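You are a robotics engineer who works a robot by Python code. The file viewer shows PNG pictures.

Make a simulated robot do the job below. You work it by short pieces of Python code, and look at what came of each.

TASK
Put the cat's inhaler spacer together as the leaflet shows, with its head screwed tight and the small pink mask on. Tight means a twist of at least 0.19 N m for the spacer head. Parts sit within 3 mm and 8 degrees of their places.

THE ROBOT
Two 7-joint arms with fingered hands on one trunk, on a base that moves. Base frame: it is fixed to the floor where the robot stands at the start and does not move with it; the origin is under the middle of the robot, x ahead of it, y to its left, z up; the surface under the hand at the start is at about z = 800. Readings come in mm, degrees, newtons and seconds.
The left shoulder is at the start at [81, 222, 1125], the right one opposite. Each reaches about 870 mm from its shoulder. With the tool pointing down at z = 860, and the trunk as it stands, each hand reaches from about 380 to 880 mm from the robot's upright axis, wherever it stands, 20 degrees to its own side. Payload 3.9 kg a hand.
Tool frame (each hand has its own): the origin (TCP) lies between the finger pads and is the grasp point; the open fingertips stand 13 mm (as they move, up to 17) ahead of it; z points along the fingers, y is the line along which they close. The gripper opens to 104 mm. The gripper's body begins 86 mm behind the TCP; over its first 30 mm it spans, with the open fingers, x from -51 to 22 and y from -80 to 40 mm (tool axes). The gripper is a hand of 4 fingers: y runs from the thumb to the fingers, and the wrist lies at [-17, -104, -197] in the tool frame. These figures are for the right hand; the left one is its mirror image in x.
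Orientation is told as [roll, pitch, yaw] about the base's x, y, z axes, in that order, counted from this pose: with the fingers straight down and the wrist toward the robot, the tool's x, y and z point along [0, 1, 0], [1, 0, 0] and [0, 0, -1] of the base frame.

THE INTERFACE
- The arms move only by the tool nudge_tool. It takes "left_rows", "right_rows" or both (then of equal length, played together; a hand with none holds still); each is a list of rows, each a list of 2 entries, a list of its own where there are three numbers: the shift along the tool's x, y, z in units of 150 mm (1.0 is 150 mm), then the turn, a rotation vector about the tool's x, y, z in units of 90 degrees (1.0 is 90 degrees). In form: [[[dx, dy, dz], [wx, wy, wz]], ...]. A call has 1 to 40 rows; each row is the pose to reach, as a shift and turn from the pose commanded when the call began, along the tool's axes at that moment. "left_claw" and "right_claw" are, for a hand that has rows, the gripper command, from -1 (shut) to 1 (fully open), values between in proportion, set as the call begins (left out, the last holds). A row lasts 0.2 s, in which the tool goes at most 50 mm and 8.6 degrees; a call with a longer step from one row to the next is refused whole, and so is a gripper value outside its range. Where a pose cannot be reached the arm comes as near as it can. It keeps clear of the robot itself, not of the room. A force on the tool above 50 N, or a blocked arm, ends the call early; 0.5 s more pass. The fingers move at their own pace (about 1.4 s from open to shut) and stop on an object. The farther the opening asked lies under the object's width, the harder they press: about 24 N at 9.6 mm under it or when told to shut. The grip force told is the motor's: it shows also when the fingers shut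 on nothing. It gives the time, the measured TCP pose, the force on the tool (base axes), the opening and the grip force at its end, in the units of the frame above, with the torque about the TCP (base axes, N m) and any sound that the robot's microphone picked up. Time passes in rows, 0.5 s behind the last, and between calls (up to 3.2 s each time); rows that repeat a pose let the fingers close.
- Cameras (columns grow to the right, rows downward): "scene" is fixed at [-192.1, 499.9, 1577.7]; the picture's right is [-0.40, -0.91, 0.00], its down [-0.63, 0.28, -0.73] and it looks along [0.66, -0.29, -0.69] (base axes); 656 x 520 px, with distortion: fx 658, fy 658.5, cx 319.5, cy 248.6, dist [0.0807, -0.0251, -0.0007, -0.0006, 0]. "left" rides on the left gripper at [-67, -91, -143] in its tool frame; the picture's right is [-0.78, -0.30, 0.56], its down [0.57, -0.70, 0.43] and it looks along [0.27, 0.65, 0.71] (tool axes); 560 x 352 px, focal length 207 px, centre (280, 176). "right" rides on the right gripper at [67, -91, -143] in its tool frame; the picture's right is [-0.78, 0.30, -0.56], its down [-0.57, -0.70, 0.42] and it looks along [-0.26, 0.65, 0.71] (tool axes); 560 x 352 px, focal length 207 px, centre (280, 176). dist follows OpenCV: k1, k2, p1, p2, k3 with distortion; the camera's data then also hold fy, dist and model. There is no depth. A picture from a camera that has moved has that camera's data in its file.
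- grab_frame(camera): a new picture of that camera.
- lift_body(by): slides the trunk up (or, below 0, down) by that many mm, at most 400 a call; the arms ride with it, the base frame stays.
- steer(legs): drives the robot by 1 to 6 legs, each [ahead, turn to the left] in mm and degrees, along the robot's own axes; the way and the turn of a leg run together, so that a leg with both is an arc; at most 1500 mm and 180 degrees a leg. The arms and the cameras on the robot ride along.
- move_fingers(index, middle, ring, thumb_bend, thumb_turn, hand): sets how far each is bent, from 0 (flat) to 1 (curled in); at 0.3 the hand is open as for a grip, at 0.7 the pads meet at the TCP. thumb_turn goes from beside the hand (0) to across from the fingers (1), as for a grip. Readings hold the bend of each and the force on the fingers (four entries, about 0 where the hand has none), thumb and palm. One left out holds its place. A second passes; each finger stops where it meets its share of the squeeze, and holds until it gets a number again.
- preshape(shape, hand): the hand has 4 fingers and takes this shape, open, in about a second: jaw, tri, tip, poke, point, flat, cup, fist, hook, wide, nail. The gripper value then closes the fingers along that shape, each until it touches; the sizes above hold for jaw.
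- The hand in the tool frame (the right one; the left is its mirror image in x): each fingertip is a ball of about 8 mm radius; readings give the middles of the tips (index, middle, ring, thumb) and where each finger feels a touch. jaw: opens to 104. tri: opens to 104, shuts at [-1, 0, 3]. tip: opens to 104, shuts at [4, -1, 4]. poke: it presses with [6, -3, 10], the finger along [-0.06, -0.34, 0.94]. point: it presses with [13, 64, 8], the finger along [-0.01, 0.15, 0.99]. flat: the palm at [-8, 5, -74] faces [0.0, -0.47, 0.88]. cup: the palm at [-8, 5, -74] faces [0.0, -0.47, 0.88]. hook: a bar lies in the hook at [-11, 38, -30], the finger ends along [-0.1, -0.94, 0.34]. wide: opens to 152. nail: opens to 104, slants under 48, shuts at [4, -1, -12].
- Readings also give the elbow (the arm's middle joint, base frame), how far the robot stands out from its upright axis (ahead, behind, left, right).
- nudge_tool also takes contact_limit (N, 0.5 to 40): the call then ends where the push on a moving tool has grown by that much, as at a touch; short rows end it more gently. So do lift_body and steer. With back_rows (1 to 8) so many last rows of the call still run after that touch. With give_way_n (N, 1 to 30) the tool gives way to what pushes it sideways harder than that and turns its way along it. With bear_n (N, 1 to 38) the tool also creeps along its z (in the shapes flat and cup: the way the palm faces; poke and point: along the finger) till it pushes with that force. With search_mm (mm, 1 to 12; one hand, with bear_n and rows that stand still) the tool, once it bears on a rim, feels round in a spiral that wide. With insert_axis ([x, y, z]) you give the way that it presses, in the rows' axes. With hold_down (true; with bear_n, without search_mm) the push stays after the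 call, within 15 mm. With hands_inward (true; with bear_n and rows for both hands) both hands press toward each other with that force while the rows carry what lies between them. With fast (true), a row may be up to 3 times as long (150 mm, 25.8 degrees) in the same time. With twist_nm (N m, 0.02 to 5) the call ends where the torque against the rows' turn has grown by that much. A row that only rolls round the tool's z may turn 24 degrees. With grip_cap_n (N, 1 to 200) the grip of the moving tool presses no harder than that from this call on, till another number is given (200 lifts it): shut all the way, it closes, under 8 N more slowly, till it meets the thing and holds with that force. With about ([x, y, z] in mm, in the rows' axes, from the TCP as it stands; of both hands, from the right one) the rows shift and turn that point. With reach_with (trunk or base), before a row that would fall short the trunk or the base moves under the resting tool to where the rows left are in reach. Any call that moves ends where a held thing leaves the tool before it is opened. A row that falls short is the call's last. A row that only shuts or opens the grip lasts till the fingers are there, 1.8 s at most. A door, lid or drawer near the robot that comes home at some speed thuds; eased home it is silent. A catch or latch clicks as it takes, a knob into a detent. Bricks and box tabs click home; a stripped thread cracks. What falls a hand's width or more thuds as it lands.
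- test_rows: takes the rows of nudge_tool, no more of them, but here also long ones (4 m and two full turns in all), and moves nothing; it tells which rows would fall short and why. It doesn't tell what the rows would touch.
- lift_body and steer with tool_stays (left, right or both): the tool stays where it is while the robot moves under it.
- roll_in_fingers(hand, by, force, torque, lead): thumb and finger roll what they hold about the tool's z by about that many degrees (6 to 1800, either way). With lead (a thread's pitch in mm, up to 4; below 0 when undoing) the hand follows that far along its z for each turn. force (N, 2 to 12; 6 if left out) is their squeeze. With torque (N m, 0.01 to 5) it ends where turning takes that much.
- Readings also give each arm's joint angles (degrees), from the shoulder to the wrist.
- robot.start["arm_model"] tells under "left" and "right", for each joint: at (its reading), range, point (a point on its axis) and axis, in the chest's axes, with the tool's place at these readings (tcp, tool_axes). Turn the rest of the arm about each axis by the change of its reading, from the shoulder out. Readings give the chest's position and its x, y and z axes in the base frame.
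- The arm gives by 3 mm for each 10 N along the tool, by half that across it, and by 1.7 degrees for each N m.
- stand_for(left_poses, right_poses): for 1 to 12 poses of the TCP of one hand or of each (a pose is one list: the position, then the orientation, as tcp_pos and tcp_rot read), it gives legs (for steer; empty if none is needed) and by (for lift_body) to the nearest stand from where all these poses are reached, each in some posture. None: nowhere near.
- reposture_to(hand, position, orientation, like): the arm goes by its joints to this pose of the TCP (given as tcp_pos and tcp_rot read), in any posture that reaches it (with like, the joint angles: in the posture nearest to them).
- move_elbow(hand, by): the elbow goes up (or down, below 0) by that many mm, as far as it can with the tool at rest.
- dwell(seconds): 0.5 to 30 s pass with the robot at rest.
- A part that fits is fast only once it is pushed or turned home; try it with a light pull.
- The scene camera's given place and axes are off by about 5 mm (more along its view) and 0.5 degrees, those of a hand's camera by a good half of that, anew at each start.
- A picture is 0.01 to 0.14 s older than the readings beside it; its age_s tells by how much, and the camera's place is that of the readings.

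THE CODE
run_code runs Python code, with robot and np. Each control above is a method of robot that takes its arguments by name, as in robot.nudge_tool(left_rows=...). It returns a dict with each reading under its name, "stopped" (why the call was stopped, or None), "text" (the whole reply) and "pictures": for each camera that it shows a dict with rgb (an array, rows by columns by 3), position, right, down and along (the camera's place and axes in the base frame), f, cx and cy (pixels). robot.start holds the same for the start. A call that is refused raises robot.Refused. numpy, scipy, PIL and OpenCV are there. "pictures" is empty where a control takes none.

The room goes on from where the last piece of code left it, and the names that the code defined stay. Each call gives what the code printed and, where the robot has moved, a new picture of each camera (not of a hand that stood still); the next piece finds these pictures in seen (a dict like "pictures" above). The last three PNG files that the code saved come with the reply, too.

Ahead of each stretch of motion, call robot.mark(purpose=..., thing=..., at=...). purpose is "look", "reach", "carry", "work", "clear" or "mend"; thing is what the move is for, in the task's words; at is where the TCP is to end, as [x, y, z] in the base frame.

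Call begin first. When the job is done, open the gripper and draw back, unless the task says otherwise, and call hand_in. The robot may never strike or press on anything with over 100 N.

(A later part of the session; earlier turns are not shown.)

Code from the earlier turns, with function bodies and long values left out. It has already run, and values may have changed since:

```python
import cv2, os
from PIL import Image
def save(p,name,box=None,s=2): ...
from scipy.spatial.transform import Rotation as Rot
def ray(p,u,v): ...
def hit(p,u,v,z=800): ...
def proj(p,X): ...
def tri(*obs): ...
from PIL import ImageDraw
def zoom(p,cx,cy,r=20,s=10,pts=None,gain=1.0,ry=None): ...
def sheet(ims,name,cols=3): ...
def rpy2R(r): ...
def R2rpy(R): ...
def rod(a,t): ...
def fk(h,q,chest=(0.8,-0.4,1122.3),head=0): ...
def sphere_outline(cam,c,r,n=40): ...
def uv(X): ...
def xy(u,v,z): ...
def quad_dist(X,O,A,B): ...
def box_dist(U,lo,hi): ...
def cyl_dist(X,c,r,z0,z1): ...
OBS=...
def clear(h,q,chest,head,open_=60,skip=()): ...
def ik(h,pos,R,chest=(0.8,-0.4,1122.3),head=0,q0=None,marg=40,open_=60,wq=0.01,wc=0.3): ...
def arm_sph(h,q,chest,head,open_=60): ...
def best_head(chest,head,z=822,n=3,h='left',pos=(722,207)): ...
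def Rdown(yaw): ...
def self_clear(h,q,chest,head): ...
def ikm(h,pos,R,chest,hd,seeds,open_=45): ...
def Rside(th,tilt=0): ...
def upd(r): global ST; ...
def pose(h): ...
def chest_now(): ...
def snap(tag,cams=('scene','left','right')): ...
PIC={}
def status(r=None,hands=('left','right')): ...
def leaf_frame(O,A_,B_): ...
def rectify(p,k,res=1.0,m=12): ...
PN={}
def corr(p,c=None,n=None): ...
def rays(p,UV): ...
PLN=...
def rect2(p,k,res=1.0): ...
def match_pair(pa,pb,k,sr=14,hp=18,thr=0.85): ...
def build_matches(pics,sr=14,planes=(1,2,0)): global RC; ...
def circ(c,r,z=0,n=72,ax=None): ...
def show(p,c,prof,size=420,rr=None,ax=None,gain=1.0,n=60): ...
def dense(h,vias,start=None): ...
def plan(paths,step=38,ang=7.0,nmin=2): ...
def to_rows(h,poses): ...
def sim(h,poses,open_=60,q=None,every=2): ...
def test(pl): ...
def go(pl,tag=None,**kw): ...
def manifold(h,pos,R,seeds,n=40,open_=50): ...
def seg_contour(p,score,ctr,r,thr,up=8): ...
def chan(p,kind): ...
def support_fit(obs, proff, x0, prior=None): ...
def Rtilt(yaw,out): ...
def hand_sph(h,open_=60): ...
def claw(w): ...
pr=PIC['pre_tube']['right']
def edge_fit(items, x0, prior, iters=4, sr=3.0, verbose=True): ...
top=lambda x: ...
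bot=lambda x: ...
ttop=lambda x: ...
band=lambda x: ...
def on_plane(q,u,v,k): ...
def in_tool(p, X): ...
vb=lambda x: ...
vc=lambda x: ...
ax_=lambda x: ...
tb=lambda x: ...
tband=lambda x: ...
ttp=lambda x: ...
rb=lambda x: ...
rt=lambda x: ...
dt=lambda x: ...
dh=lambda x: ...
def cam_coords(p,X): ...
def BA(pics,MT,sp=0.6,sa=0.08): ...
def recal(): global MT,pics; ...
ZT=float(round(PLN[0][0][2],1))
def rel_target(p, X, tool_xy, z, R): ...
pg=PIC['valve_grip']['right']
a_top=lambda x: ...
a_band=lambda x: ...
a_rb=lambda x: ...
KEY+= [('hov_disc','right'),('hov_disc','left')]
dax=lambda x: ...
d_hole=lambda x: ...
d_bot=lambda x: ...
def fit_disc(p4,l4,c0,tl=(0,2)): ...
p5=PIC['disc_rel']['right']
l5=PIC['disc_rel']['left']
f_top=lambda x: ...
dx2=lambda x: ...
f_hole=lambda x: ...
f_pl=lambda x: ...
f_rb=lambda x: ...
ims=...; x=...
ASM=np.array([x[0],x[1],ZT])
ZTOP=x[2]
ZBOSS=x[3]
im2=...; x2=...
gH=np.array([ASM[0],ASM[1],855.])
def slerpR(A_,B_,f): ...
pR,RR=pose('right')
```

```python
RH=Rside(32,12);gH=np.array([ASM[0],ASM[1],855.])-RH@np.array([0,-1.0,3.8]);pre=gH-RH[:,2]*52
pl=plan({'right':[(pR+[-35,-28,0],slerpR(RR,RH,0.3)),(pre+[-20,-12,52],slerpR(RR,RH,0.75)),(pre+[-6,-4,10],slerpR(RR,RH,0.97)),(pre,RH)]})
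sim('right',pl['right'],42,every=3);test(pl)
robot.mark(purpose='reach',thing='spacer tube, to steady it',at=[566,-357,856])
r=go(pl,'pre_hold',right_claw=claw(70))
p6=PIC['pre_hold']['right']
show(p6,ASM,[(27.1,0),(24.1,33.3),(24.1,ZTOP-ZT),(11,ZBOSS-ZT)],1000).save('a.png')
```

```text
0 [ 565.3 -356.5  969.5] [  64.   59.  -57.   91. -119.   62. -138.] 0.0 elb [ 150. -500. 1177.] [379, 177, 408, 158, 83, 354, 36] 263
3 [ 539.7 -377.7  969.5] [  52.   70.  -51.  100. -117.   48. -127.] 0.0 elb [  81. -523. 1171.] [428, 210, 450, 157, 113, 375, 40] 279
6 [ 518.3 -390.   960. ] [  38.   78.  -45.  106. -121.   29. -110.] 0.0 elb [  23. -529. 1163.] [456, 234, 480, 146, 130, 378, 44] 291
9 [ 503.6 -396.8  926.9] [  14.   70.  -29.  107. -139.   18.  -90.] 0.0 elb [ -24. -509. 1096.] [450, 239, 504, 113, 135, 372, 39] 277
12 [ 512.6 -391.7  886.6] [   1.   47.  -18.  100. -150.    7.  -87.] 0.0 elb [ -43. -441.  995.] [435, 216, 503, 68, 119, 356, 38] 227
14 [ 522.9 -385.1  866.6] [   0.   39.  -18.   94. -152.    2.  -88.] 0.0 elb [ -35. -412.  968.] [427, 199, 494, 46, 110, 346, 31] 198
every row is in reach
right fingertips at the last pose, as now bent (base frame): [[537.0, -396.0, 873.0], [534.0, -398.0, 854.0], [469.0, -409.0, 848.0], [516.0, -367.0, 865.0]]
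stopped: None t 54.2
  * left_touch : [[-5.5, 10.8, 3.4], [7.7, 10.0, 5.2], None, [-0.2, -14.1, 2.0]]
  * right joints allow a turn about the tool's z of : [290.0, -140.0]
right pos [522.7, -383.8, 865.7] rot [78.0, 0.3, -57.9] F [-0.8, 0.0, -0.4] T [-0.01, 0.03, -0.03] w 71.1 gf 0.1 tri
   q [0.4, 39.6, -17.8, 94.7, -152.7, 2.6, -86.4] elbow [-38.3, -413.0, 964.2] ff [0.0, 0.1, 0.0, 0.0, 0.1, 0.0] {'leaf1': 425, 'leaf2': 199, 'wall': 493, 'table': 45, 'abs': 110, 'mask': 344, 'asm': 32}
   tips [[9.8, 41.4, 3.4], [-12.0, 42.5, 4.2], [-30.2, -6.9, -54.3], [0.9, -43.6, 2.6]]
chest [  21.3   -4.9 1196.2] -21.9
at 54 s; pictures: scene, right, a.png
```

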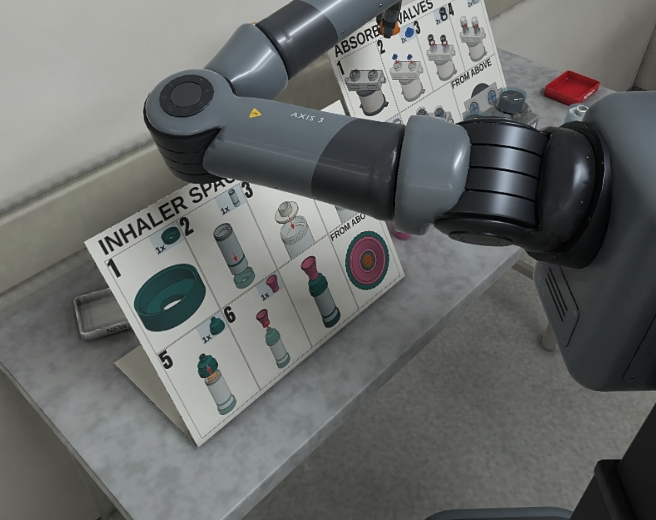

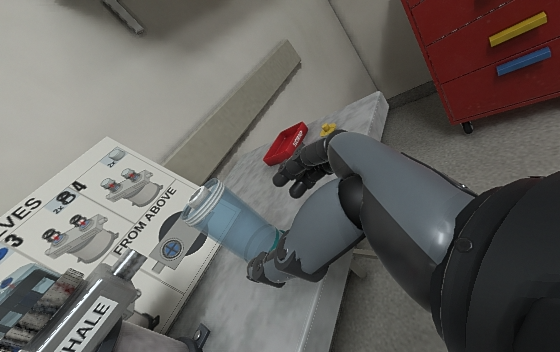

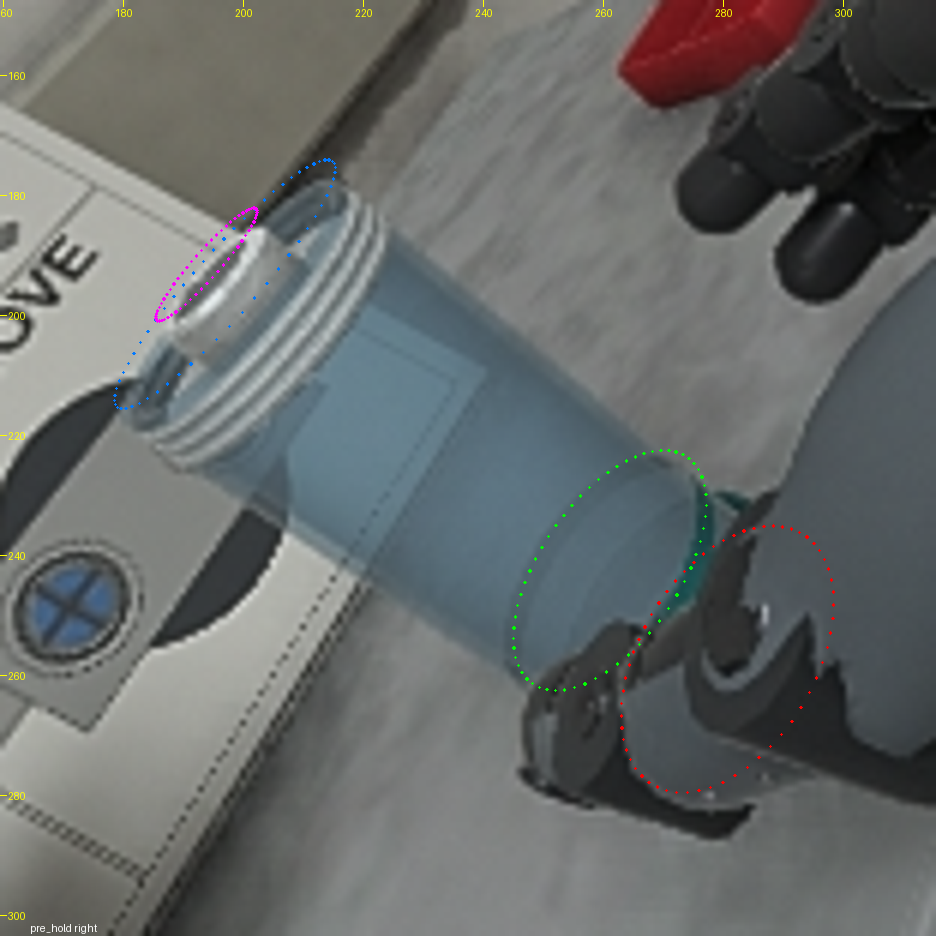

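```python
KEY+=[('pre_hold','right'),('disc_rel','right')];recal();print(PN[('pre_hold','right')]);ZT=float(round(PLN[0][0][2],1))
PN[('disc_rel','left')]=PN[('hov_disc','left')]
x,ims=edge_fit([(p5,f_top,(-130,-20),'teal',-1),(p5,f_hole,(0,360),'white',1),(p5,f_pl,(-100,-10),'white',-1),(p5,f_rb,(70,230),'white',1),(l5,f_top,(-150,-70),'teal',-1),(l5,f_hole,(0,360),'white',1),(l5,f_pl,(-100,-10),'white',-1),(l5,f_rb,(40,120),'white',1)],[ASM[0],ASM[1],919,923,913.5,0,0],[4,4,3,3,3,5,5],sr=2)
ASM=np.array([x[0],x[1],ZT]);ZTOP=x[2];ZBOSS=x[3]
show(p6,ASM,[(27.1,0),(24.1,33.3),(24.1,ZTOP-ZT),(7.85,ZBOSS-ZT)],1000).save('a.png')
```

```text
{('start', 'scene'): 929, ('at_tube', 'scene'): 922, ('start', 'left'): 372, ('start', 'right'): 1007, ('lift', 'left'): 619, ('lift', 'right'): 1144, ('steer', 'left'): 1140, ('steer', 'right'): 703, ('pre_tube', 'left'): 7, ('pre_tube', 'right'): 281, ('at_tube', 'left'): 0, ('at_tube', 'right'): 209, ('hov_ring', 'right'): 355, ('valve_grip', 'right'): 284, ('valve_grip', 'left'): 0, ('pre_disc', 'right'): 557, ('hov_disc', 'right'): 446, ('hov_disc', 'left'): 1102, ('pre_hold', 'right'): 477, ('disc_rel', 'right'): 524}
scene [-3.48, 2.33, 6.31, -0.21, 0.14, 0.42] sd [1.09, 0.83, 1.33, 0.04, 0.05, 0.05]
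left [3.58, 0.54, 2.66, -0.01, 0.26, 0.07] sd [0.69, 0.61, 0.63, 0.06, 0.06, 0.06]
right [0.85, -1.07, -3.32, -0.03, 0.29, 0.12] sd [0.39, 0.42, 0.51, 0.05, 0.04, 0.06]
rms [0.43, 0.67, 0.7] table z 798.6 +- 0.5 extra [ 2.6 -0.7  0.3]
35 s
[-0.2 -1.1 -0.1  0.   0.1 -0. ]
[569.21, -354.67, 918.91, 922.59, 913.14, -1.12, -3.32] rms px [0.19, 0.2, 0.32, 0.18, 0.22, 0.17, 0.32, 0.22]
at 54 s; pictures: a.png
```

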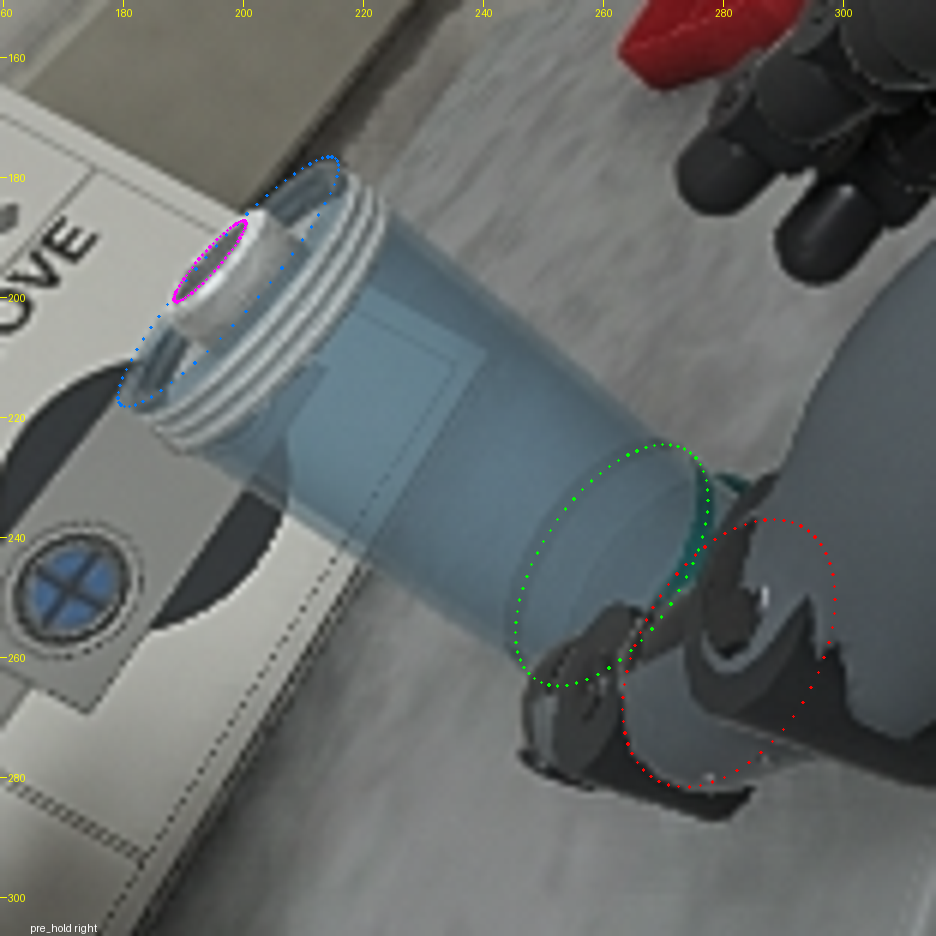

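```python
Xs=p6['tcp']+p6['R']@in_tool(p6,[ASM[0],ASM[1],854.5]);gH=Xs-RH@np.array([0,-1.0,3.8]);print(gH)
RV=Rdown(-66);hovV=ASM-RV@np.array([0.5,-2,0]);hovV[2]=ZBOSS+15.2+14
pl=plan({'right':[(gH,RH)],'left':[([615,-170,1095],Rdown(-48)),([577,-335,1020],Rdown(-63)),(hovV+[0,0,20],RV),(hovV,RV)]})
sim('right',pl['right'],43,every=6);sim('left',pl['left'],20);test(pl)
```

```text
[ 566.5 -356.5  854.5]
0 [ 523.5 -383.3  865.5] [   0.   39.  -18.   95. -153.    3.  -87.] 0.0 elb [ -34. -412.  967.] [424, 198, 492, 44, 109, 343, 31] 197
6 [ 542.9 -371.2  860.6] [   3.   35.  -18.   92. -155.    3.  -88.] 0.0 elb [ -16. -401.  957.] [415, 175, 470, 26, 91, 330, 16] 180
12 [ 563.4 -358.4  855.3] [   5.   31.  -19.   89. -157.    4.  -89.] 0.0 elb [   4. -389.  948.] [407, 150, 446, 16, 76, 318, 9] 161
14 [ 566.5 -356.5  854.5] [   6.   31.  -19.   88. -157.    4.  -89.] 0.0 elb [   7. -388.  947.] [406, 147, 442, 15, 74, 316, 9] 158
0 [ 637.9   10.2 1129.5] [ 43.  80. -23. 126.  68. -77.  47.] 0.0 elb [ 389.  373. 1194.] [98, 100, 197, 319, 174, 278, 379] 249
2 [ 632.1  -48.8 1122.3] [ 52.  70. -32. 122.  65. -80.  45.] 0.0 elb [ 424.  329. 1177.] [76, 120, 224, 311, 145, 276, 324] 254
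4 [ 623.1 -117.8 1108.3] [ 59.  59. -40. 116.  63. -81.  42.] 0.0 elb [ 452.  275. 1166.] [64, 143, 258, 297, 119, 281, 260] 258
6 [ 612.3 -185.7 1090.7] [ 65.  49. -46. 108.  61. -79.  38.] 0.0 elb [ 467.  220. 1160.] [61, 164, 292, 279, 97, 297, 200] 249
8 [ 598.5 -252.  1069.5] [ 69.  39. -51. 100.  59. -76.  35.] 0.0 elb [ 471.  166. 1155.] [67, 187, 308, 257, 78, 278, 147] 233
10 [ 583.1 -313.9 1038.6] [ 71.  30. -56.  90.  57. -71.  32.] 0.0 elb [ 466.  117. 1148.] [79, 206, 331, 227, 74, 257, 104] 218
12 [ 570.2 -354.9  983.9] [ 71.  22. -60.  82.  56. -64.  27.] 0.0 elb [ 453.   84. 1130.] [88, 204, 355, 172, 84, 236, 48] 204
14 [ 569.6 -356.7  951.8] [ 68.  21. -62.  80.  54. -60.  26.] 0.0 elb [ 449.   83. 1117.] [86, 189, 359, 140, 74, 224, 16] 199
every row is in reach
left fingertips at the last pose, as now bent (base frame): [[568.0, -373.0, 948.0], [585.0, -363.0, 948.0], [594.0, -338.0, 1017.0], [561.0, -336.0, 949.0]]
right fingertips at the last pose, as now bent (base frame): [[594.0, -389.0, 865.0], [591.0, -392.0, 843.0], [513.0, -382.0, 837.0], [546.0, -318.0, 854.0]]
at 54 s; pictures: scene
```

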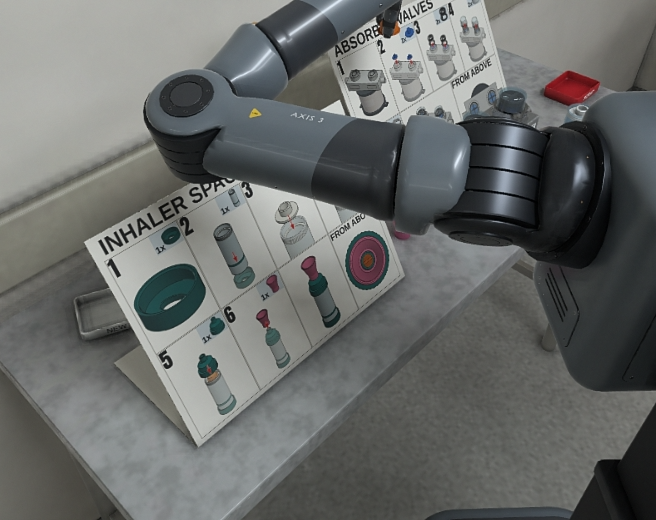

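```python
robot.mark(purpose='carry',thing='orange valve (the right hand reaches to steady the tube)',at=[570,-357,930])
r=go(pl,'hov_valve')
p7=PIC['hov_valve']['right'];l7=PIC['hov_valve']['left']
print('tube axis in right tool',in_tool(p7,[ASM[0],ASM[1],854]))
sheet([show(p7,ASM,[(27.1,0),(24.1,33.3),(24.1,ZTOP-ZT),(7.85,ZBOSS-ZT)],760,rr=90),show(l7,ASM,[(27.1,0),(24.1,33.3),(24.1,ZTOP-ZT),(7.85,ZBOSS-ZT)],760,rr=62)],'a.png',2)
```

```text
stopped: None t 57.7
  * left_touch : [[-6.2, 11.1, 4.7], [7.7, 10.8, 3.9], None, [0.2, -14.5, 1.8]]
  * left joints allow a turn about the tool's z of : [60.0, -90.0]
  * right joints allow a turn about the tool's z of : [280.0, -140.0]
right pos [568.0, -356.4, 854.1] rot [78.0, 0.4, -57.9] F [-0.1, -0.6, 0.2] T [-0.01, 0.03, -0.01] w 71.1 gf 0.2 tri
   q [6.0, 30.1, -20.2, 84.5, -137.3, 0.6, -109.0] elbow [8.3, -381.2, 948.7] ff [0.0, 0.0, 0.0, 0.0, 0.0, 0.0] {'leaf1': 407, 'leaf2': 146, 'wall': 441, 'table': 14, 'abs': 74, 'mask': 317, 'asm': 8}
   tips [[9.8, 41.4, 3.4], [-12.0, 42.5, 4.2], [-30.2, -6.9, -54.3], [0.9, -43.6, 2.6]]
left pos [569.2, -354.5, 953.0] rot [0.4, 0.2, -66.3] F [-0.7, 1.0, 0.7] T [-0.01, 0.0, -0.02] w 17.9 gf 10.1 tri
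   q [67.6, 20.7, -61.2, 79.9, 53.1, -61.1, 25.7] elbow [450.2, 82.0, 1115.3] ff [6.6, 3.7, 0.0, 0.1, 8.7, 0.1] {'leaf1': 85, 'leaf2': 189, 'wall': 360, 'table': 140, 'abs': 75, 'mask': 222, 'asm': 16}
   tips [[-8.0, 15.9, 4.1], [10.7, 13.9, 4.1], [29.6, -5.0, -64.8], [0.1, -20.2, 3.0]]
chest [  22.8   -5.9 1198.1] -21.9
tube axis in right tool [ 0.3 -0.8  1.9]
at 58 s; pictures: scene, right, left, a.png
```

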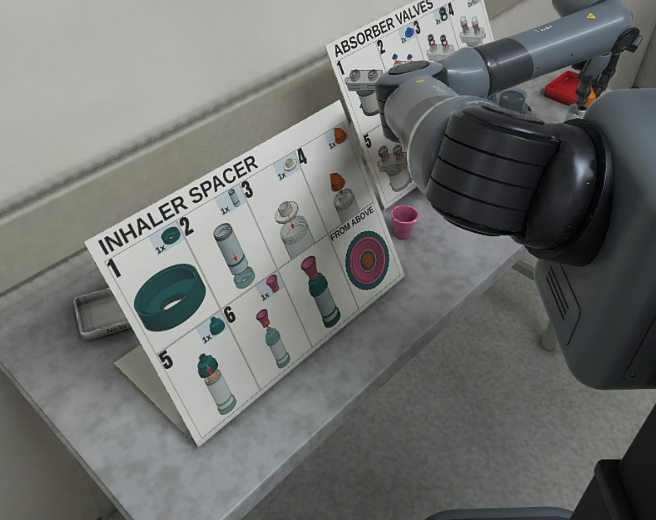

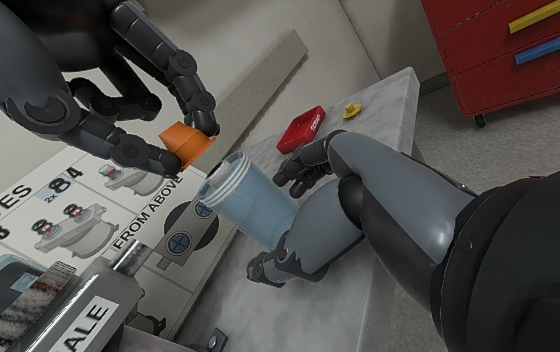

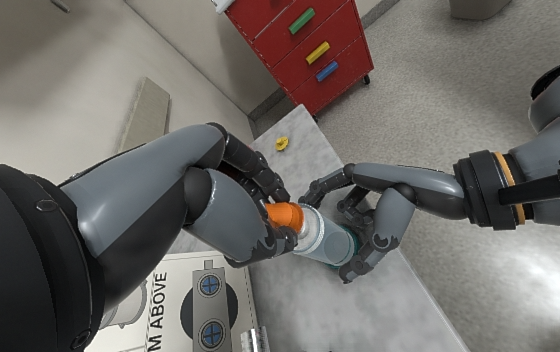

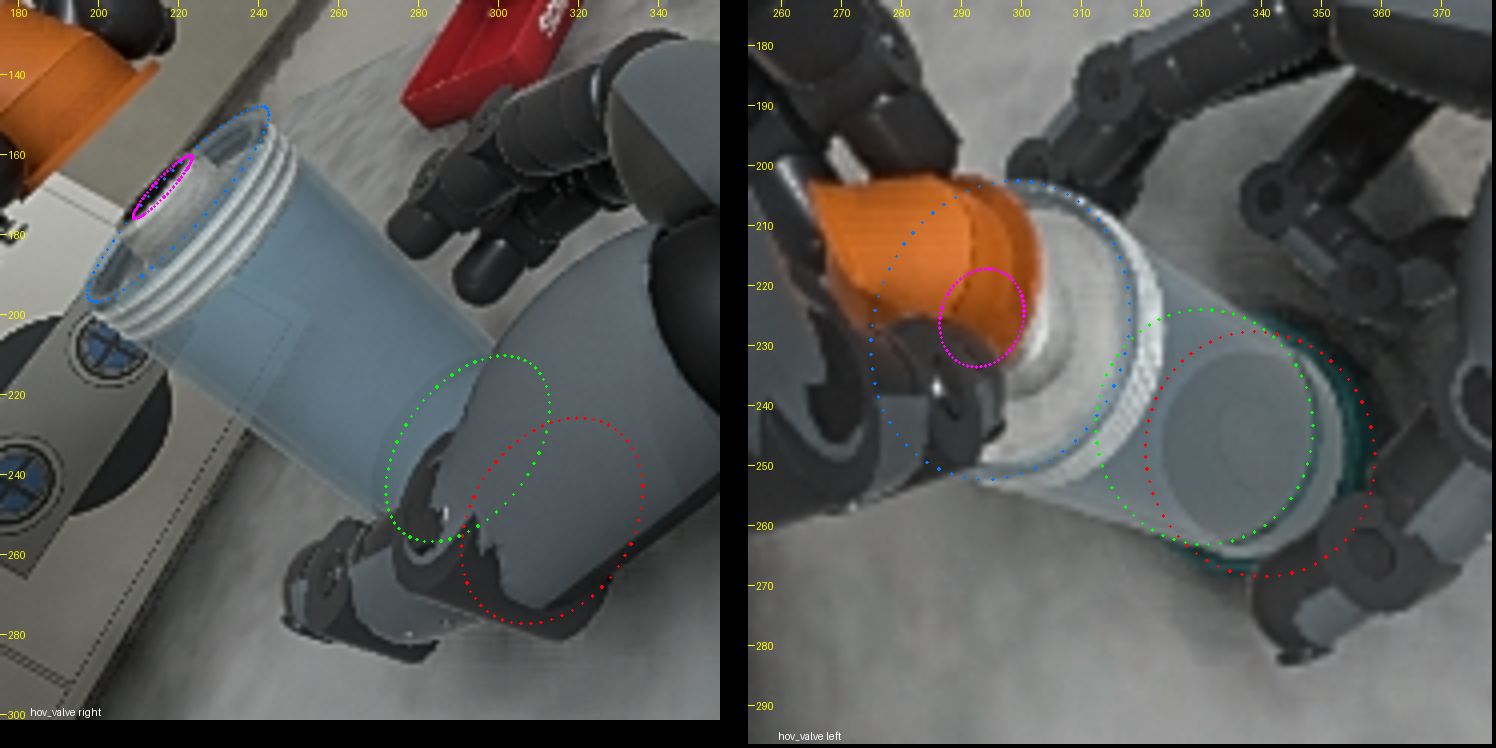

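```python
pR,RR=pose('right')
robot.mark(purpose='reach',thing='spacer tube, to steady it',at=pR.tolist())
r=go({'right':[(pR,RR)]*7},'hold',right_claw=-1,grip_cap_n=20)
p8=PIC['hold']['right'];l8=PIC['hold']['left']
sheet([show(p8,ASM,[(27.1,0),(24.1,33.3),(24.1,ZTOP-ZT),(7.85,ZBOSS-ZT)],760,rr=90),show(l8,ASM,[(27.1,0),(24.1,33.3),(24.1,ZTOP-ZT),(7.85,ZBOSS-ZT)],760,rr=62),zoom(p8,205,160,54,7)],'a.png',2)
```

```text
stopped: None t 60.4
  * left_mean force : [0.0, 0.04, -0.21]
  * left_touch : [[-6.2, 11.8, 3.6], [7.4, 9.0, 3.8], None, [-0.2, -13.9, 1.4]]
  * right_mean force : [0.05, -0.2, -0.03]
  * right_touch : [[8.5, 20.0, 4.1], [-10.3, 21.1, 4.2], None, [0.1, -25.5, 2.9]]
  * right joints allow a turn about the tool's z of : [280.0, -140.0]
right pos [567.2, -357.0, 854.4] rot [78.0, 0.4, -57.9] F [0.6, -0.2, 0.6] T [-0.02, 0.01, 0.03] w 37.8 gf 19.8 tri
   q [6.1, 30.2, -20.3, 84.3, -137.2, 0.4, -108.9] elbow [8.3, -381.2, 948.7] ff [9.5, 9.9, 0.0, 0.0, 19.1, 0.1] {'leaf1': 416, 'leaf2': 149, 'wall': 444, 'table': 14, 'abs': 84, 'mask': 332, 'asm': -10}
   tips [[8.5, 25.8, 4.3], [-10.7, 26.5, 4.0], [-30.7, -6.7, -62.7], [-0.3, -31.3, 3.6]]
chest [  22.8   -5.9 1198.1] -21.9
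at 60 s; pictures: scene, right, a.png
```

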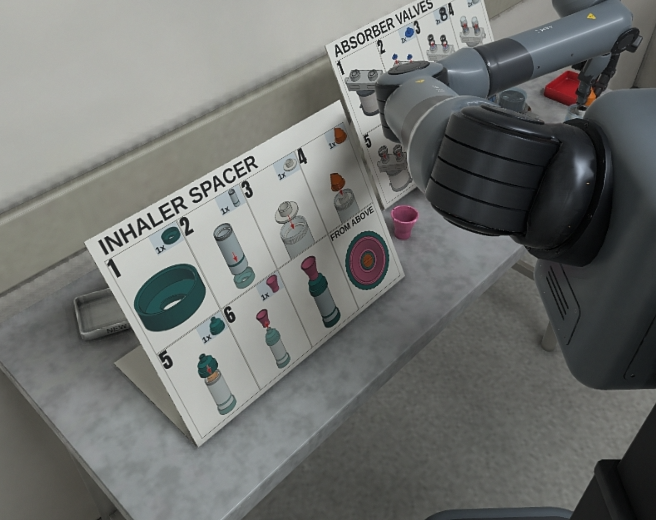

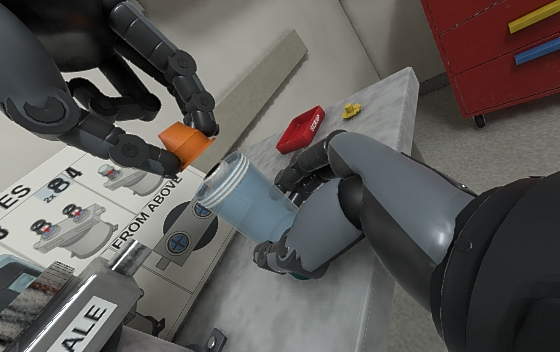

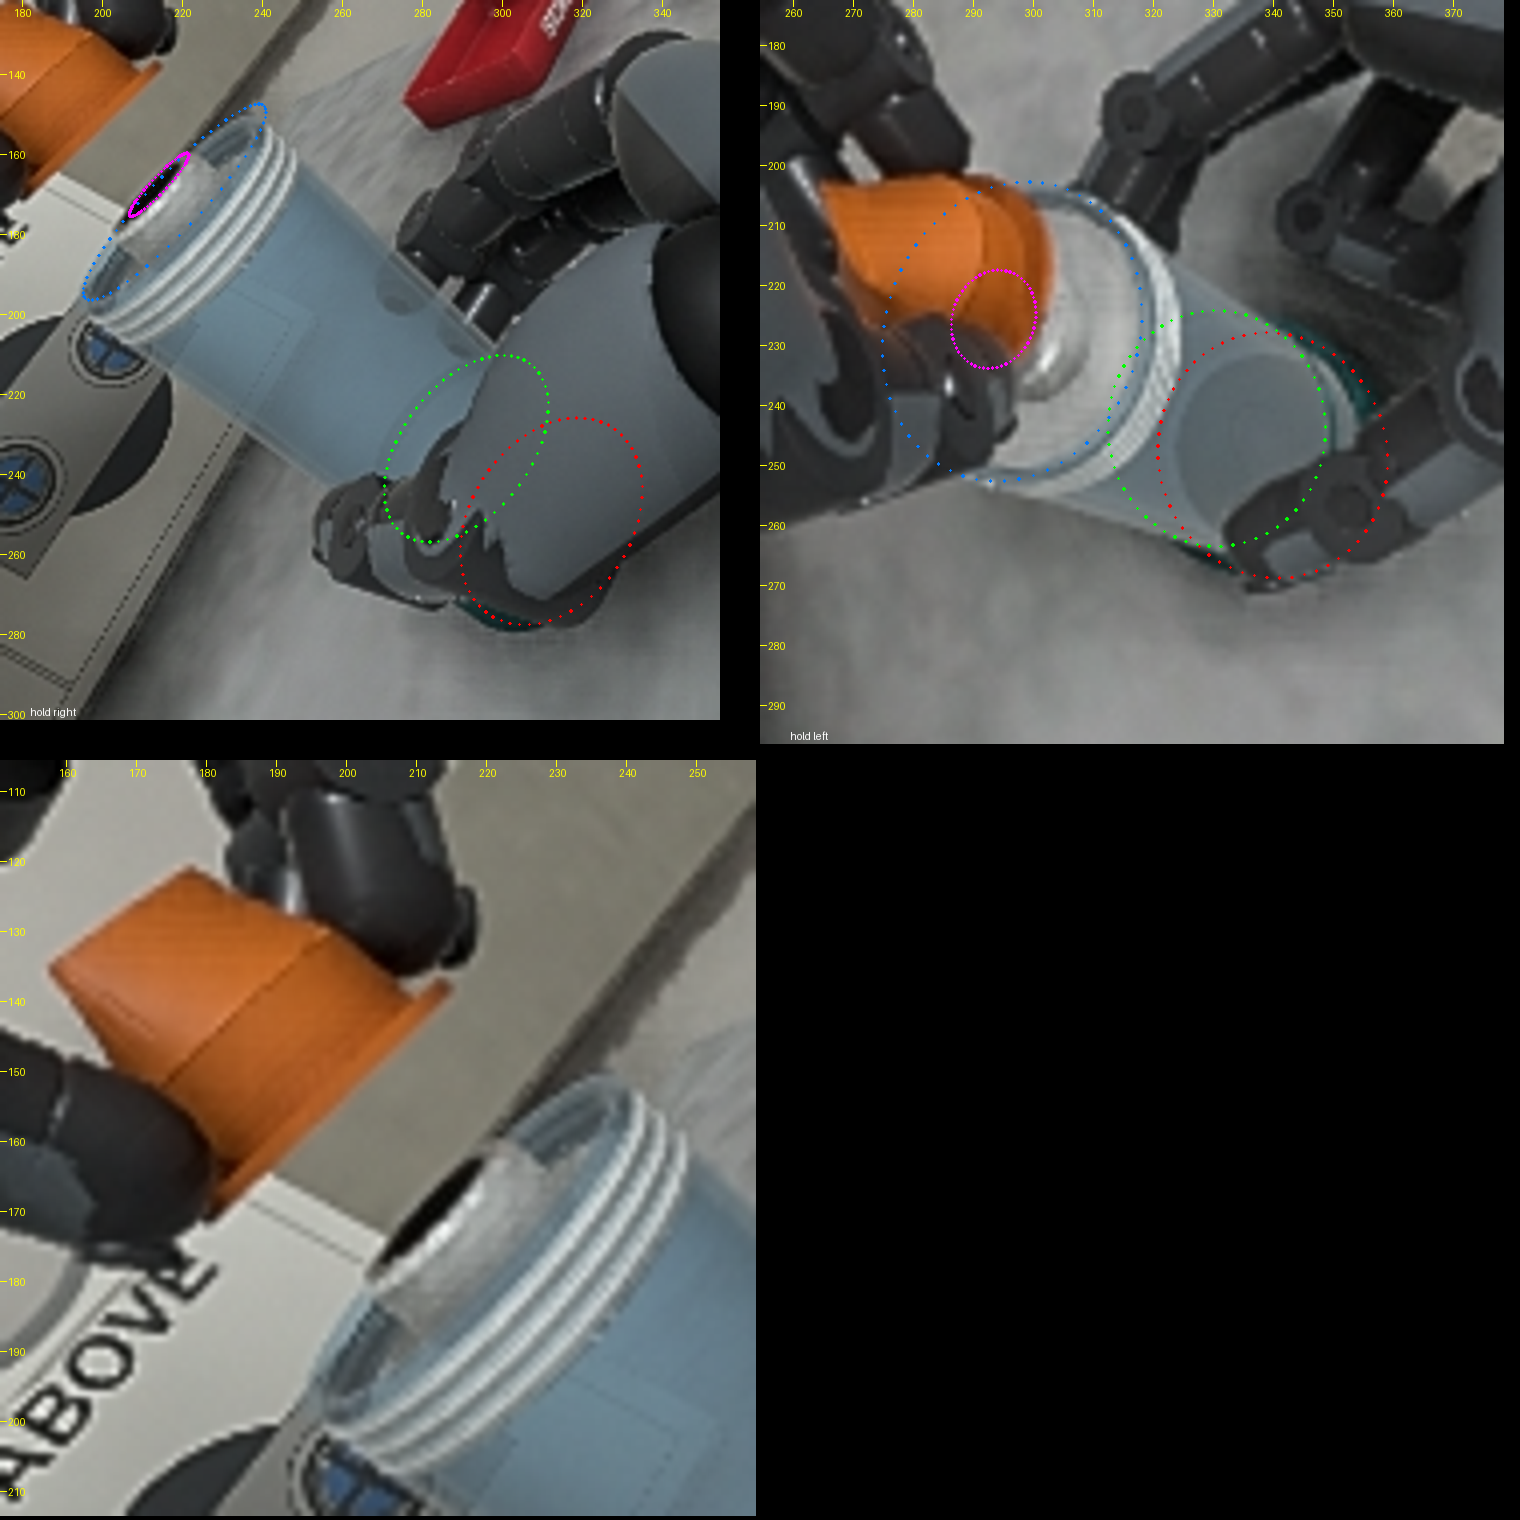

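```python
def vax(a,b): v=np.array([a,b,100.]);return v/np.linalg.norm(v)
def fit_valve(pR_,pL_,d0,tilt0=(0,0),T0=None,sr=2.5,rim=True):
    # x: tube top for right cam(3), for left cam(3), valve bottom minus tube top(3), valve tilt(2), radii/heights
    TR=lambda x:x[0:3];TL=lambda x:x[3:6];ax=lambda x:vax(x[9],x[10])
    it=[(pR_,lambda x:(TR(x)+[0,0,3.7],7.85,None),(0,360),'white',1),
        (pR_,lambda x:(TR(x),x[14],None),(-100,-45),'teal',-1),
        (pR_,lambda x:(TR(x)+x[6:9],x[11],ax(x)),(-45,135),'orange',-1),
        (pR_,lambda x:(TR(x)+x[6:9]+ax(x)*x[13],x[12],ax(x)),(30,60),'white',-2),
        (pL_,lambda x:(TL(x),21.6,None),(-55,80),'white',-1),
        (pL_,lambda x:(TL(x)+x[6:9]+ax(x)*0.5,x[11],ax(x)),(-70,40),'orange',-1),
        (pL_,lambda x:(TL(x)+x[6:9]+ax(x)*x[13],x[12],ax(x)),(-40,15),'white',-1)]
    T0=np.array([ASM[0],ASM[1],ZTOP]) if T0 is None else T0
    x,ims=edge_fit(it,[*T0,*T0,*d0,*tilt0,17,13.9,12,23.8],[2,2,2,2,2,0.5,5,5,5,8,8,0.5,0.5,1,0.5],sr=sr,iters=5)
    print('valve - tube top',x[6:9],'tilt deg',np.degrees(x[9:11]/100))
    return x,ims
c0=l8['tcp']+l8['R']@np.array([0.5,-2,15.2])
x,ims=fit_valve(p8,l8,c0-[ASM[0],ASM[1],ZTOP],T0=np.array([ASM[0]-0.8,ASM[1],ZTOP-1]),sr=3.5)
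XV=x;sheet(ims,'a.png',2)
print('ridge',tri((corr(p8),157.7,135.3),(corr(l8),274,224)),tri((corr(p8),177.7,121.2),(corr(l8),265,203.5)))
```

```text
[569.84, -352.43, 918.76, 566.54, -352.84, 917.77, 1.03, -2.98, 18.47, 4.76, -4.28, 17.31, 13.13, 12.42, 23.89] rms px [0.26, 0.07, 0.12, 0.47, 0.42, 0.12, 0.13]
valve - tube top [ 1.  -3.  18.5] tilt deg [ 2.7 -2.5]
ridge (array([ 563. , -346.1,  962.7]), [0.9, 0.9]) (array([ 573.9, -363.6,  961.9]), [0.9, 0.9])
at 60 s; pictures: a.png
```

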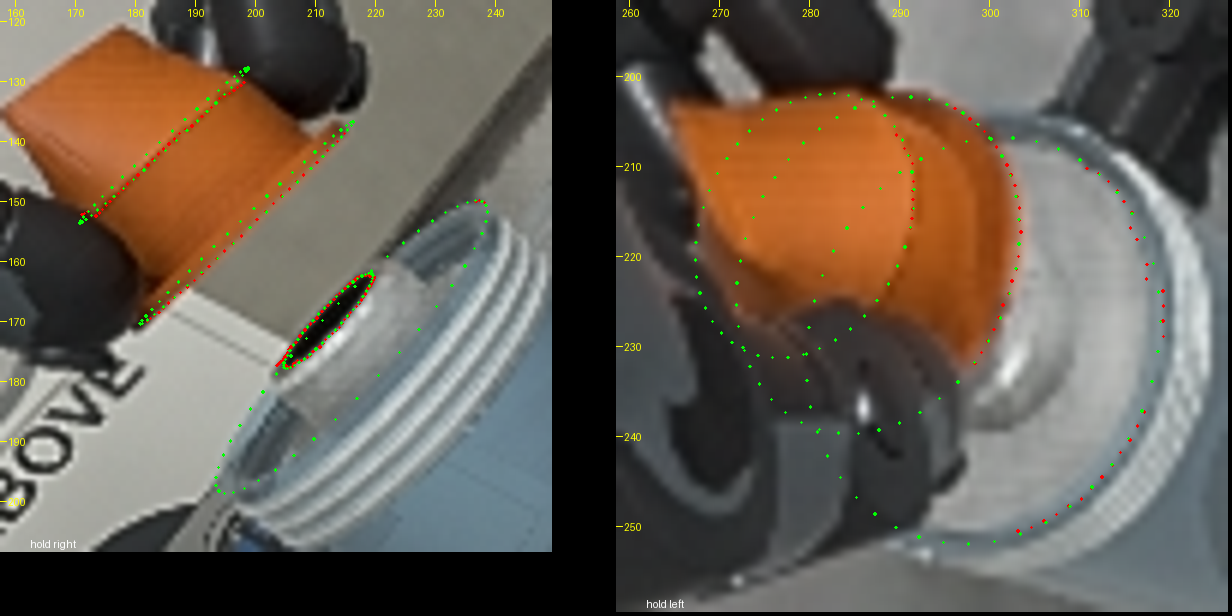

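```python
def planeview(p,C,a,b,ra,rb,s=12,gain=1.0,grid=5):
    q=corr(p);A_=np.arange(ra[0],ra[1],1/s);B_=np.arange(rb[1],rb[0],-1/s);aa,bb=np.meshgrid(A_,B_)
    U=proj(q,np.array(C)+aa.reshape(-1,1)*a+bb.reshape(-1,1)*b).reshape(*aa.shape,2).astype(np.float32)
    arr=np.clip(cv2.remap(p['rgb'],U[...,0],U[...,1],cv2.INTER_CUBIC)*float(gain),0,255).astype(np.uint8)
    im=Image.fromarray(arr);d=ImageDraw.Draw(im)
    for k in range(int(np.ceil(ra[0]/grid))*grid,int(ra[1])+1,grid):
        X=(k-ra[0])*s;d.text((X-6,2),str(k),fill=(255,255,0))
        for m in range(int(np.ceil(rb[0]/grid))*grid,int(rb[1])+1,grid):
            Y=(rb[1]-m)*s;d.line([X-2,Y,X+2,Y],fill=(255,0,0));d.line([X,Y-2,X,Y+2],fill=(255,0,0))
    for m in range(int(np.ceil(rb[0]/grid))*grid,int(rb[1])+1,grid): d.text((2,(rb[1]-m)*s-5),str(m),fill=(255,255,0))
    return im
def side_axes(p,C):
    v=np.array(C)-corr(p)['position'];v[2]=0;v/=np.linalg.norm(v);return np.cross(v,[0,0,1.]),v
def sideview(p,C,ra=(-35,35),rb=(-20,50),s=12,gain=1.0):
    a,v=side_axes(p,C);return planeview(p,C,a,np.array([0,0,1.]),ra,rb,s,gain)
TOP=XV[0:3];print(side_axes(p8,TOP),corr(p8)['position'],corr(l8)['position'])
sideview(p8,TOP,(-35,35),(-25,50),15).save('a.png')
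```

```text
(array([-0., -1.,  0.]), array([ 1., -0.,  0.])) [ 410.  -348.5  951.1] [ 468.7 -300.2 1091.6]
at 60 s; pictures: a.png
```

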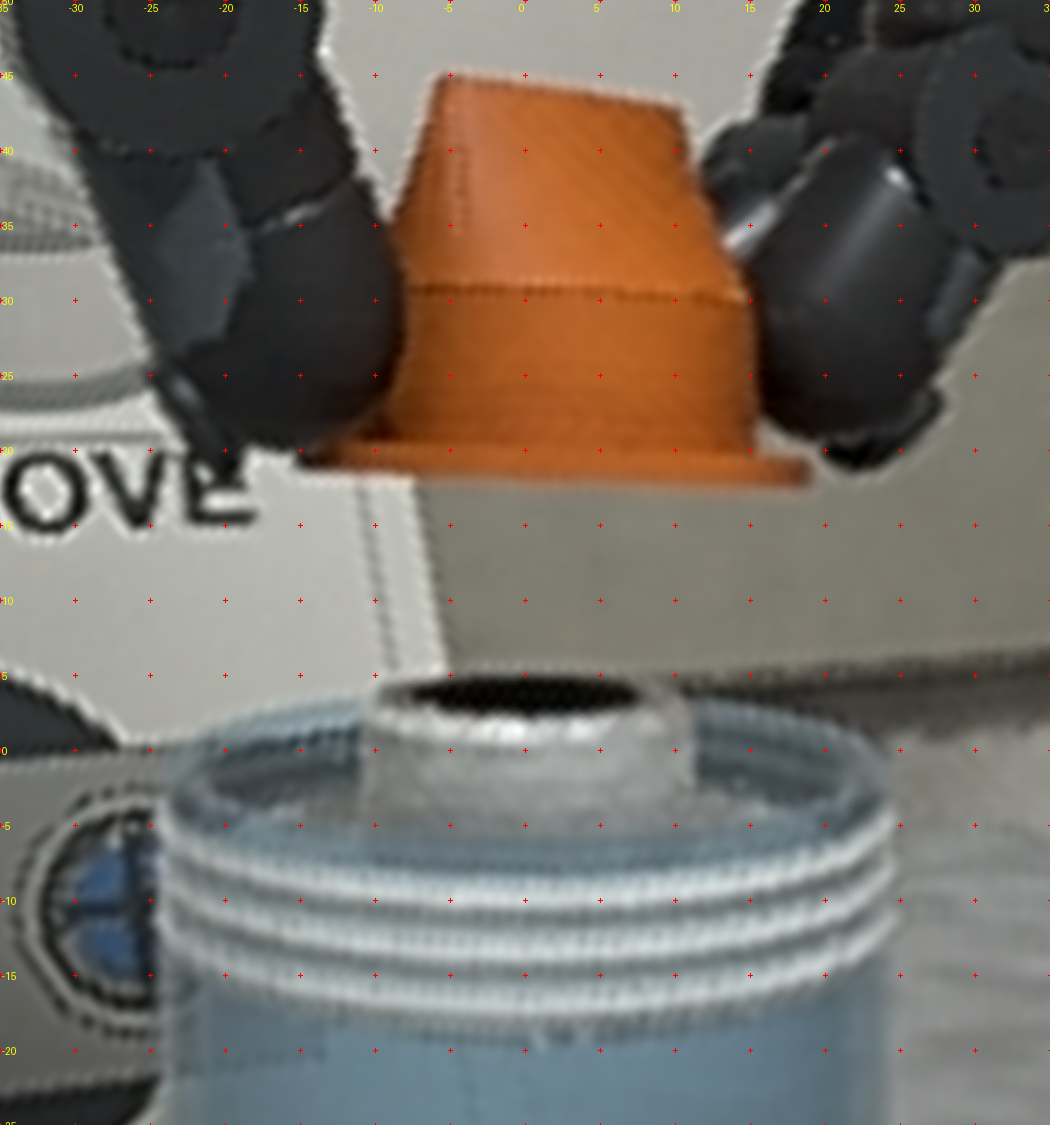

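```python
def shift_pose(h,pt_tool,dpos,rotvec=(0,0,0)):
    p,R=pose(h);Rw=Rot.from_rotvec(rotvec).as_matrix();c=p+R@np.array(pt_tool,float);R2=Rw@R
    return c+np.array(dpos,float)-R2@np.array(pt_tool,float),R2
vt=in_tool(l8,XV[3:6]+XV[6:9]);print(vt)
tg=shift_pose('left',vt,[-0.8,2.0,-(18.3-3.7-3)],(-0.042,-0.045,0))
pl=plan({'left':[tg]},step=5,ang=2)
robot.mark(purpose='carry',thing='orange valve onto the disc',at=[569,-353,931])
r=go(pl,'hov_valve2')
p9=PIC['hov_valve2']['right'];l9=PIC['hov_valve2']['left']
sheet([sideview(p9,TOP,(-32,32),(-20,38),12),zoom(l9,295,225,38,9)],'a.png',2)
```

```text
[-2.1  0.3 16.3]
stopped: None t 61.5
  * left_touch : [[-5.2, 12.0, 3.7], [8.5, 10.4, 4.1], None, [0.7, -13.8, 2.3]]
  * right_touch : [[8.9, 19.7, 3.9], [-10.9, 20.6, 4.1], None, [0.3, -25.9, 2.9]]
  * left joints allow a turn about the tool's z of : [60.0, -100.0]
left pos [566.9, -352.4, 941.4] rot [1.4, -3.5, -66.4] F [-0.4, 0.1, -0.4] T [-0.01, 0.03, 0.02] w 17.7 gf 9.7 tri
   q [65.3, 23.1, -63.4, 83.9, 48.4, -57.0, 29.1] elbow [446.6, 99.4, 1106.5] ff [6.4, 4.4, 0.0, 0.1, 9.2, 0.0] {'leaf1': 75, 'leaf2': 185, 'wall': 353, 'table': 131, 'abs': 64, 'mask': 209, 'asm': 7}
   tips [[-8.0, 15.9, 4.1], [10.7, 13.9, 4.1], [29.6, -5.0, -64.8], [0.1, -20.2, 3.0]]
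chest [  22.2   -4.4 1197.3] -21.9
at 62 s; pictures: scene, left, a.png
```

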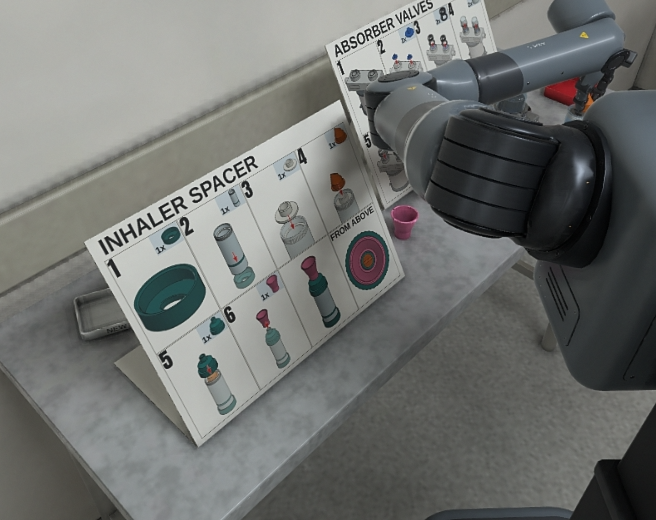

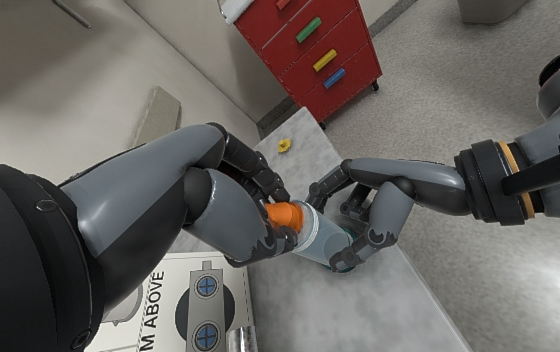

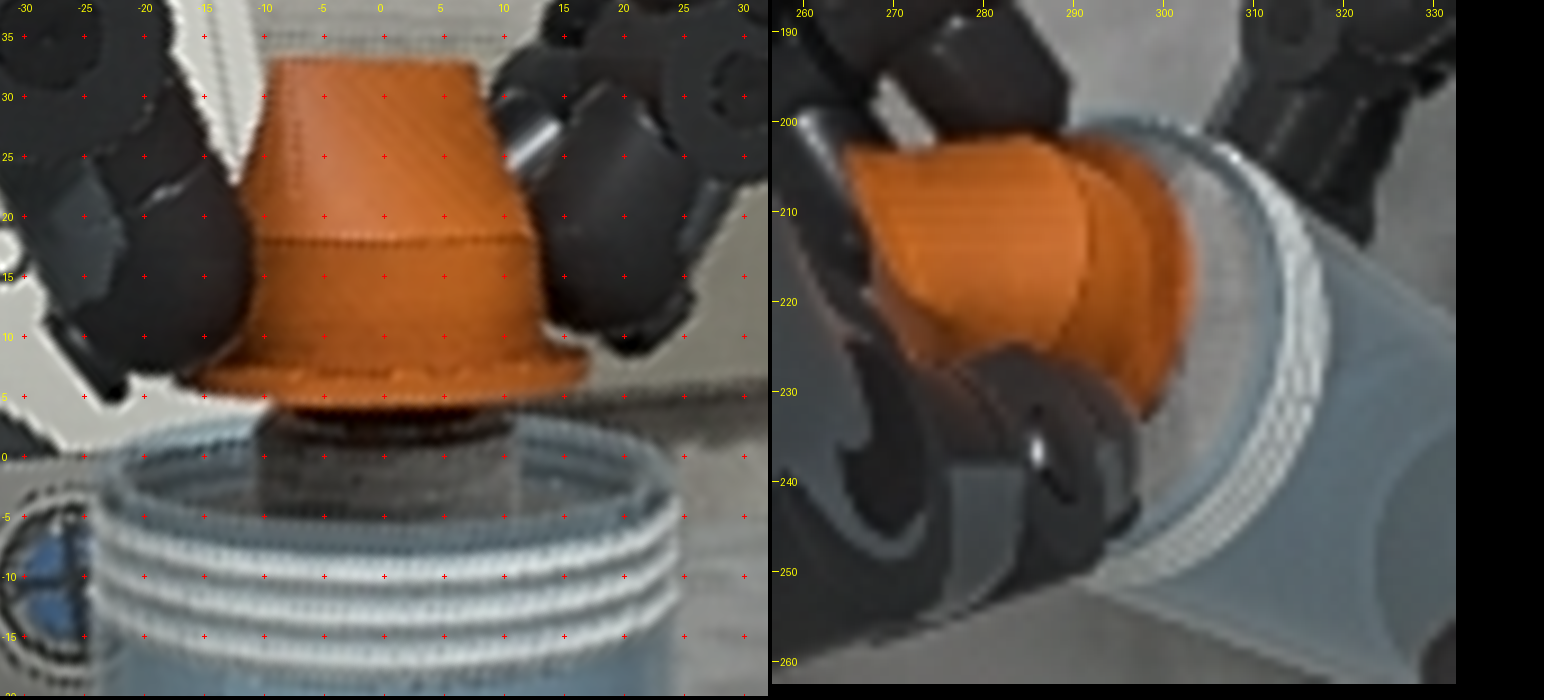

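```python
x,ims=edge_fit([(l9,lambda x:([x[0],x[1],x[2]],x[5],None),(-70,70),'teal',1),(l9,lambda x:([x[0],x[1],x[2]],24,None),(-105,-70),'teal',-1),
  (l9,lambda x:([x[0],x[1],x[2]-x[6]],24.8,None),(-20,100),'white',-1),
  (l9,lambda x:([x[3],x[4],x[2]+6.6],17.1,None),(-70,40),'orange',-1),(l9,lambda x:([x[3],x[4],x[2]+6.2+12.2],13.3,None),(-40,15),'white',-1)],[567.5,-353,918,567.5,-353,21.6,11.5],[3,3,0.3,3,3,0.3,1.5],sr=2.2)
print('valve - tube',x[3:5]-x[:2]);ims[0].save('a.png')
```

```text
[567.14, -354.76, 918.28, 566.11, -354.96, 21.63, 8.48] rms px [0.32, 0.59, 0.21, 0.21, 0.49]
valve - tube [-1.  -0.2]
at 62 s; pictures: a.png
```

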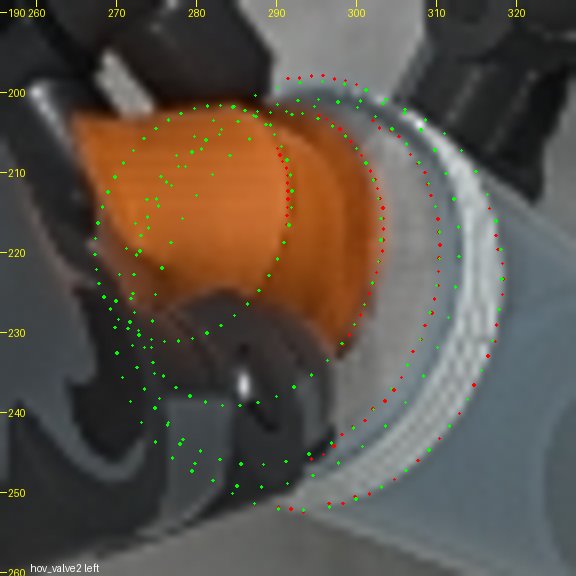

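```python
pL,RL=pose('left');d=np.array([0.6,-0.1,0])
robot.mark(purpose='work',thing='orange valve onto the boss of the disc',at=[567,-352,931])
r=go({'left':[(pL+d+[0,0,-k],RL) for k in (1,2.5,4,5.5,7,8.5,10,11.5)]},'valve_in',contact_limit=4)
p9=PIC['valve_in']['right'];l9=PIC['valve_in']['left']
sheet([sideview(p9,TOP,(-32,32),(-20,38),12),zoom(l9,295,225,38,9)],'a.png',2)
```

```text
stopped: stopped in row 7 (left hand): the force on the tool changed by as much as was asked; the commanded pose now lies on the row's line, as far along as the tool got t 63.4
  * left_touch : [[-6.2, 11.8, 4.0], [8.6, 10.3, 5.6], None, [-0.2, -14.1, 2.6]]
  * right_touch : [[9.0, 19.9, 4.3], [-11.5, 21.0, 4.2], None, [-0.1, -26.7, 2.9]]
  * left joints allow a turn about the tool's z of : [60.0, -100.0]
  * stopped in row 7 (left hand) : the force on the tool changed by as much as was asked; the commanded pose now lies on the row's line, as far along as the tool got
left pos [567.2, -354.3, 936.2] rot [1.5, -3.3, -66.3] F [0.3, 0.1, 0.0] T [-0.01, -0.01, 0.0] w 17.8 gf 9.9 tri
   q [65.0, 22.7, -63.6, 83.1, 48.2, -56.4, 28.8] elbow [449.4, 97.7, 1105.1] ff [6.5, 5.3, 0.1, 0.0, 9.2, 0.1] {'leaf1': 75, 'leaf2': 181, 'wall': 354, 'table': 125, 'abs': 61, 'mask': 206, 'asm': 1}
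   tips [[-8.0, 15.9, 4.1], [10.7, 13.9, 4.1], [29.6, -5.0, -64.8], [0.1, -20.2, 3.0]]
chest [  22.1   -4.3 1197.3] -21.9
at 63 s; pictures: scene, left, a.png
```

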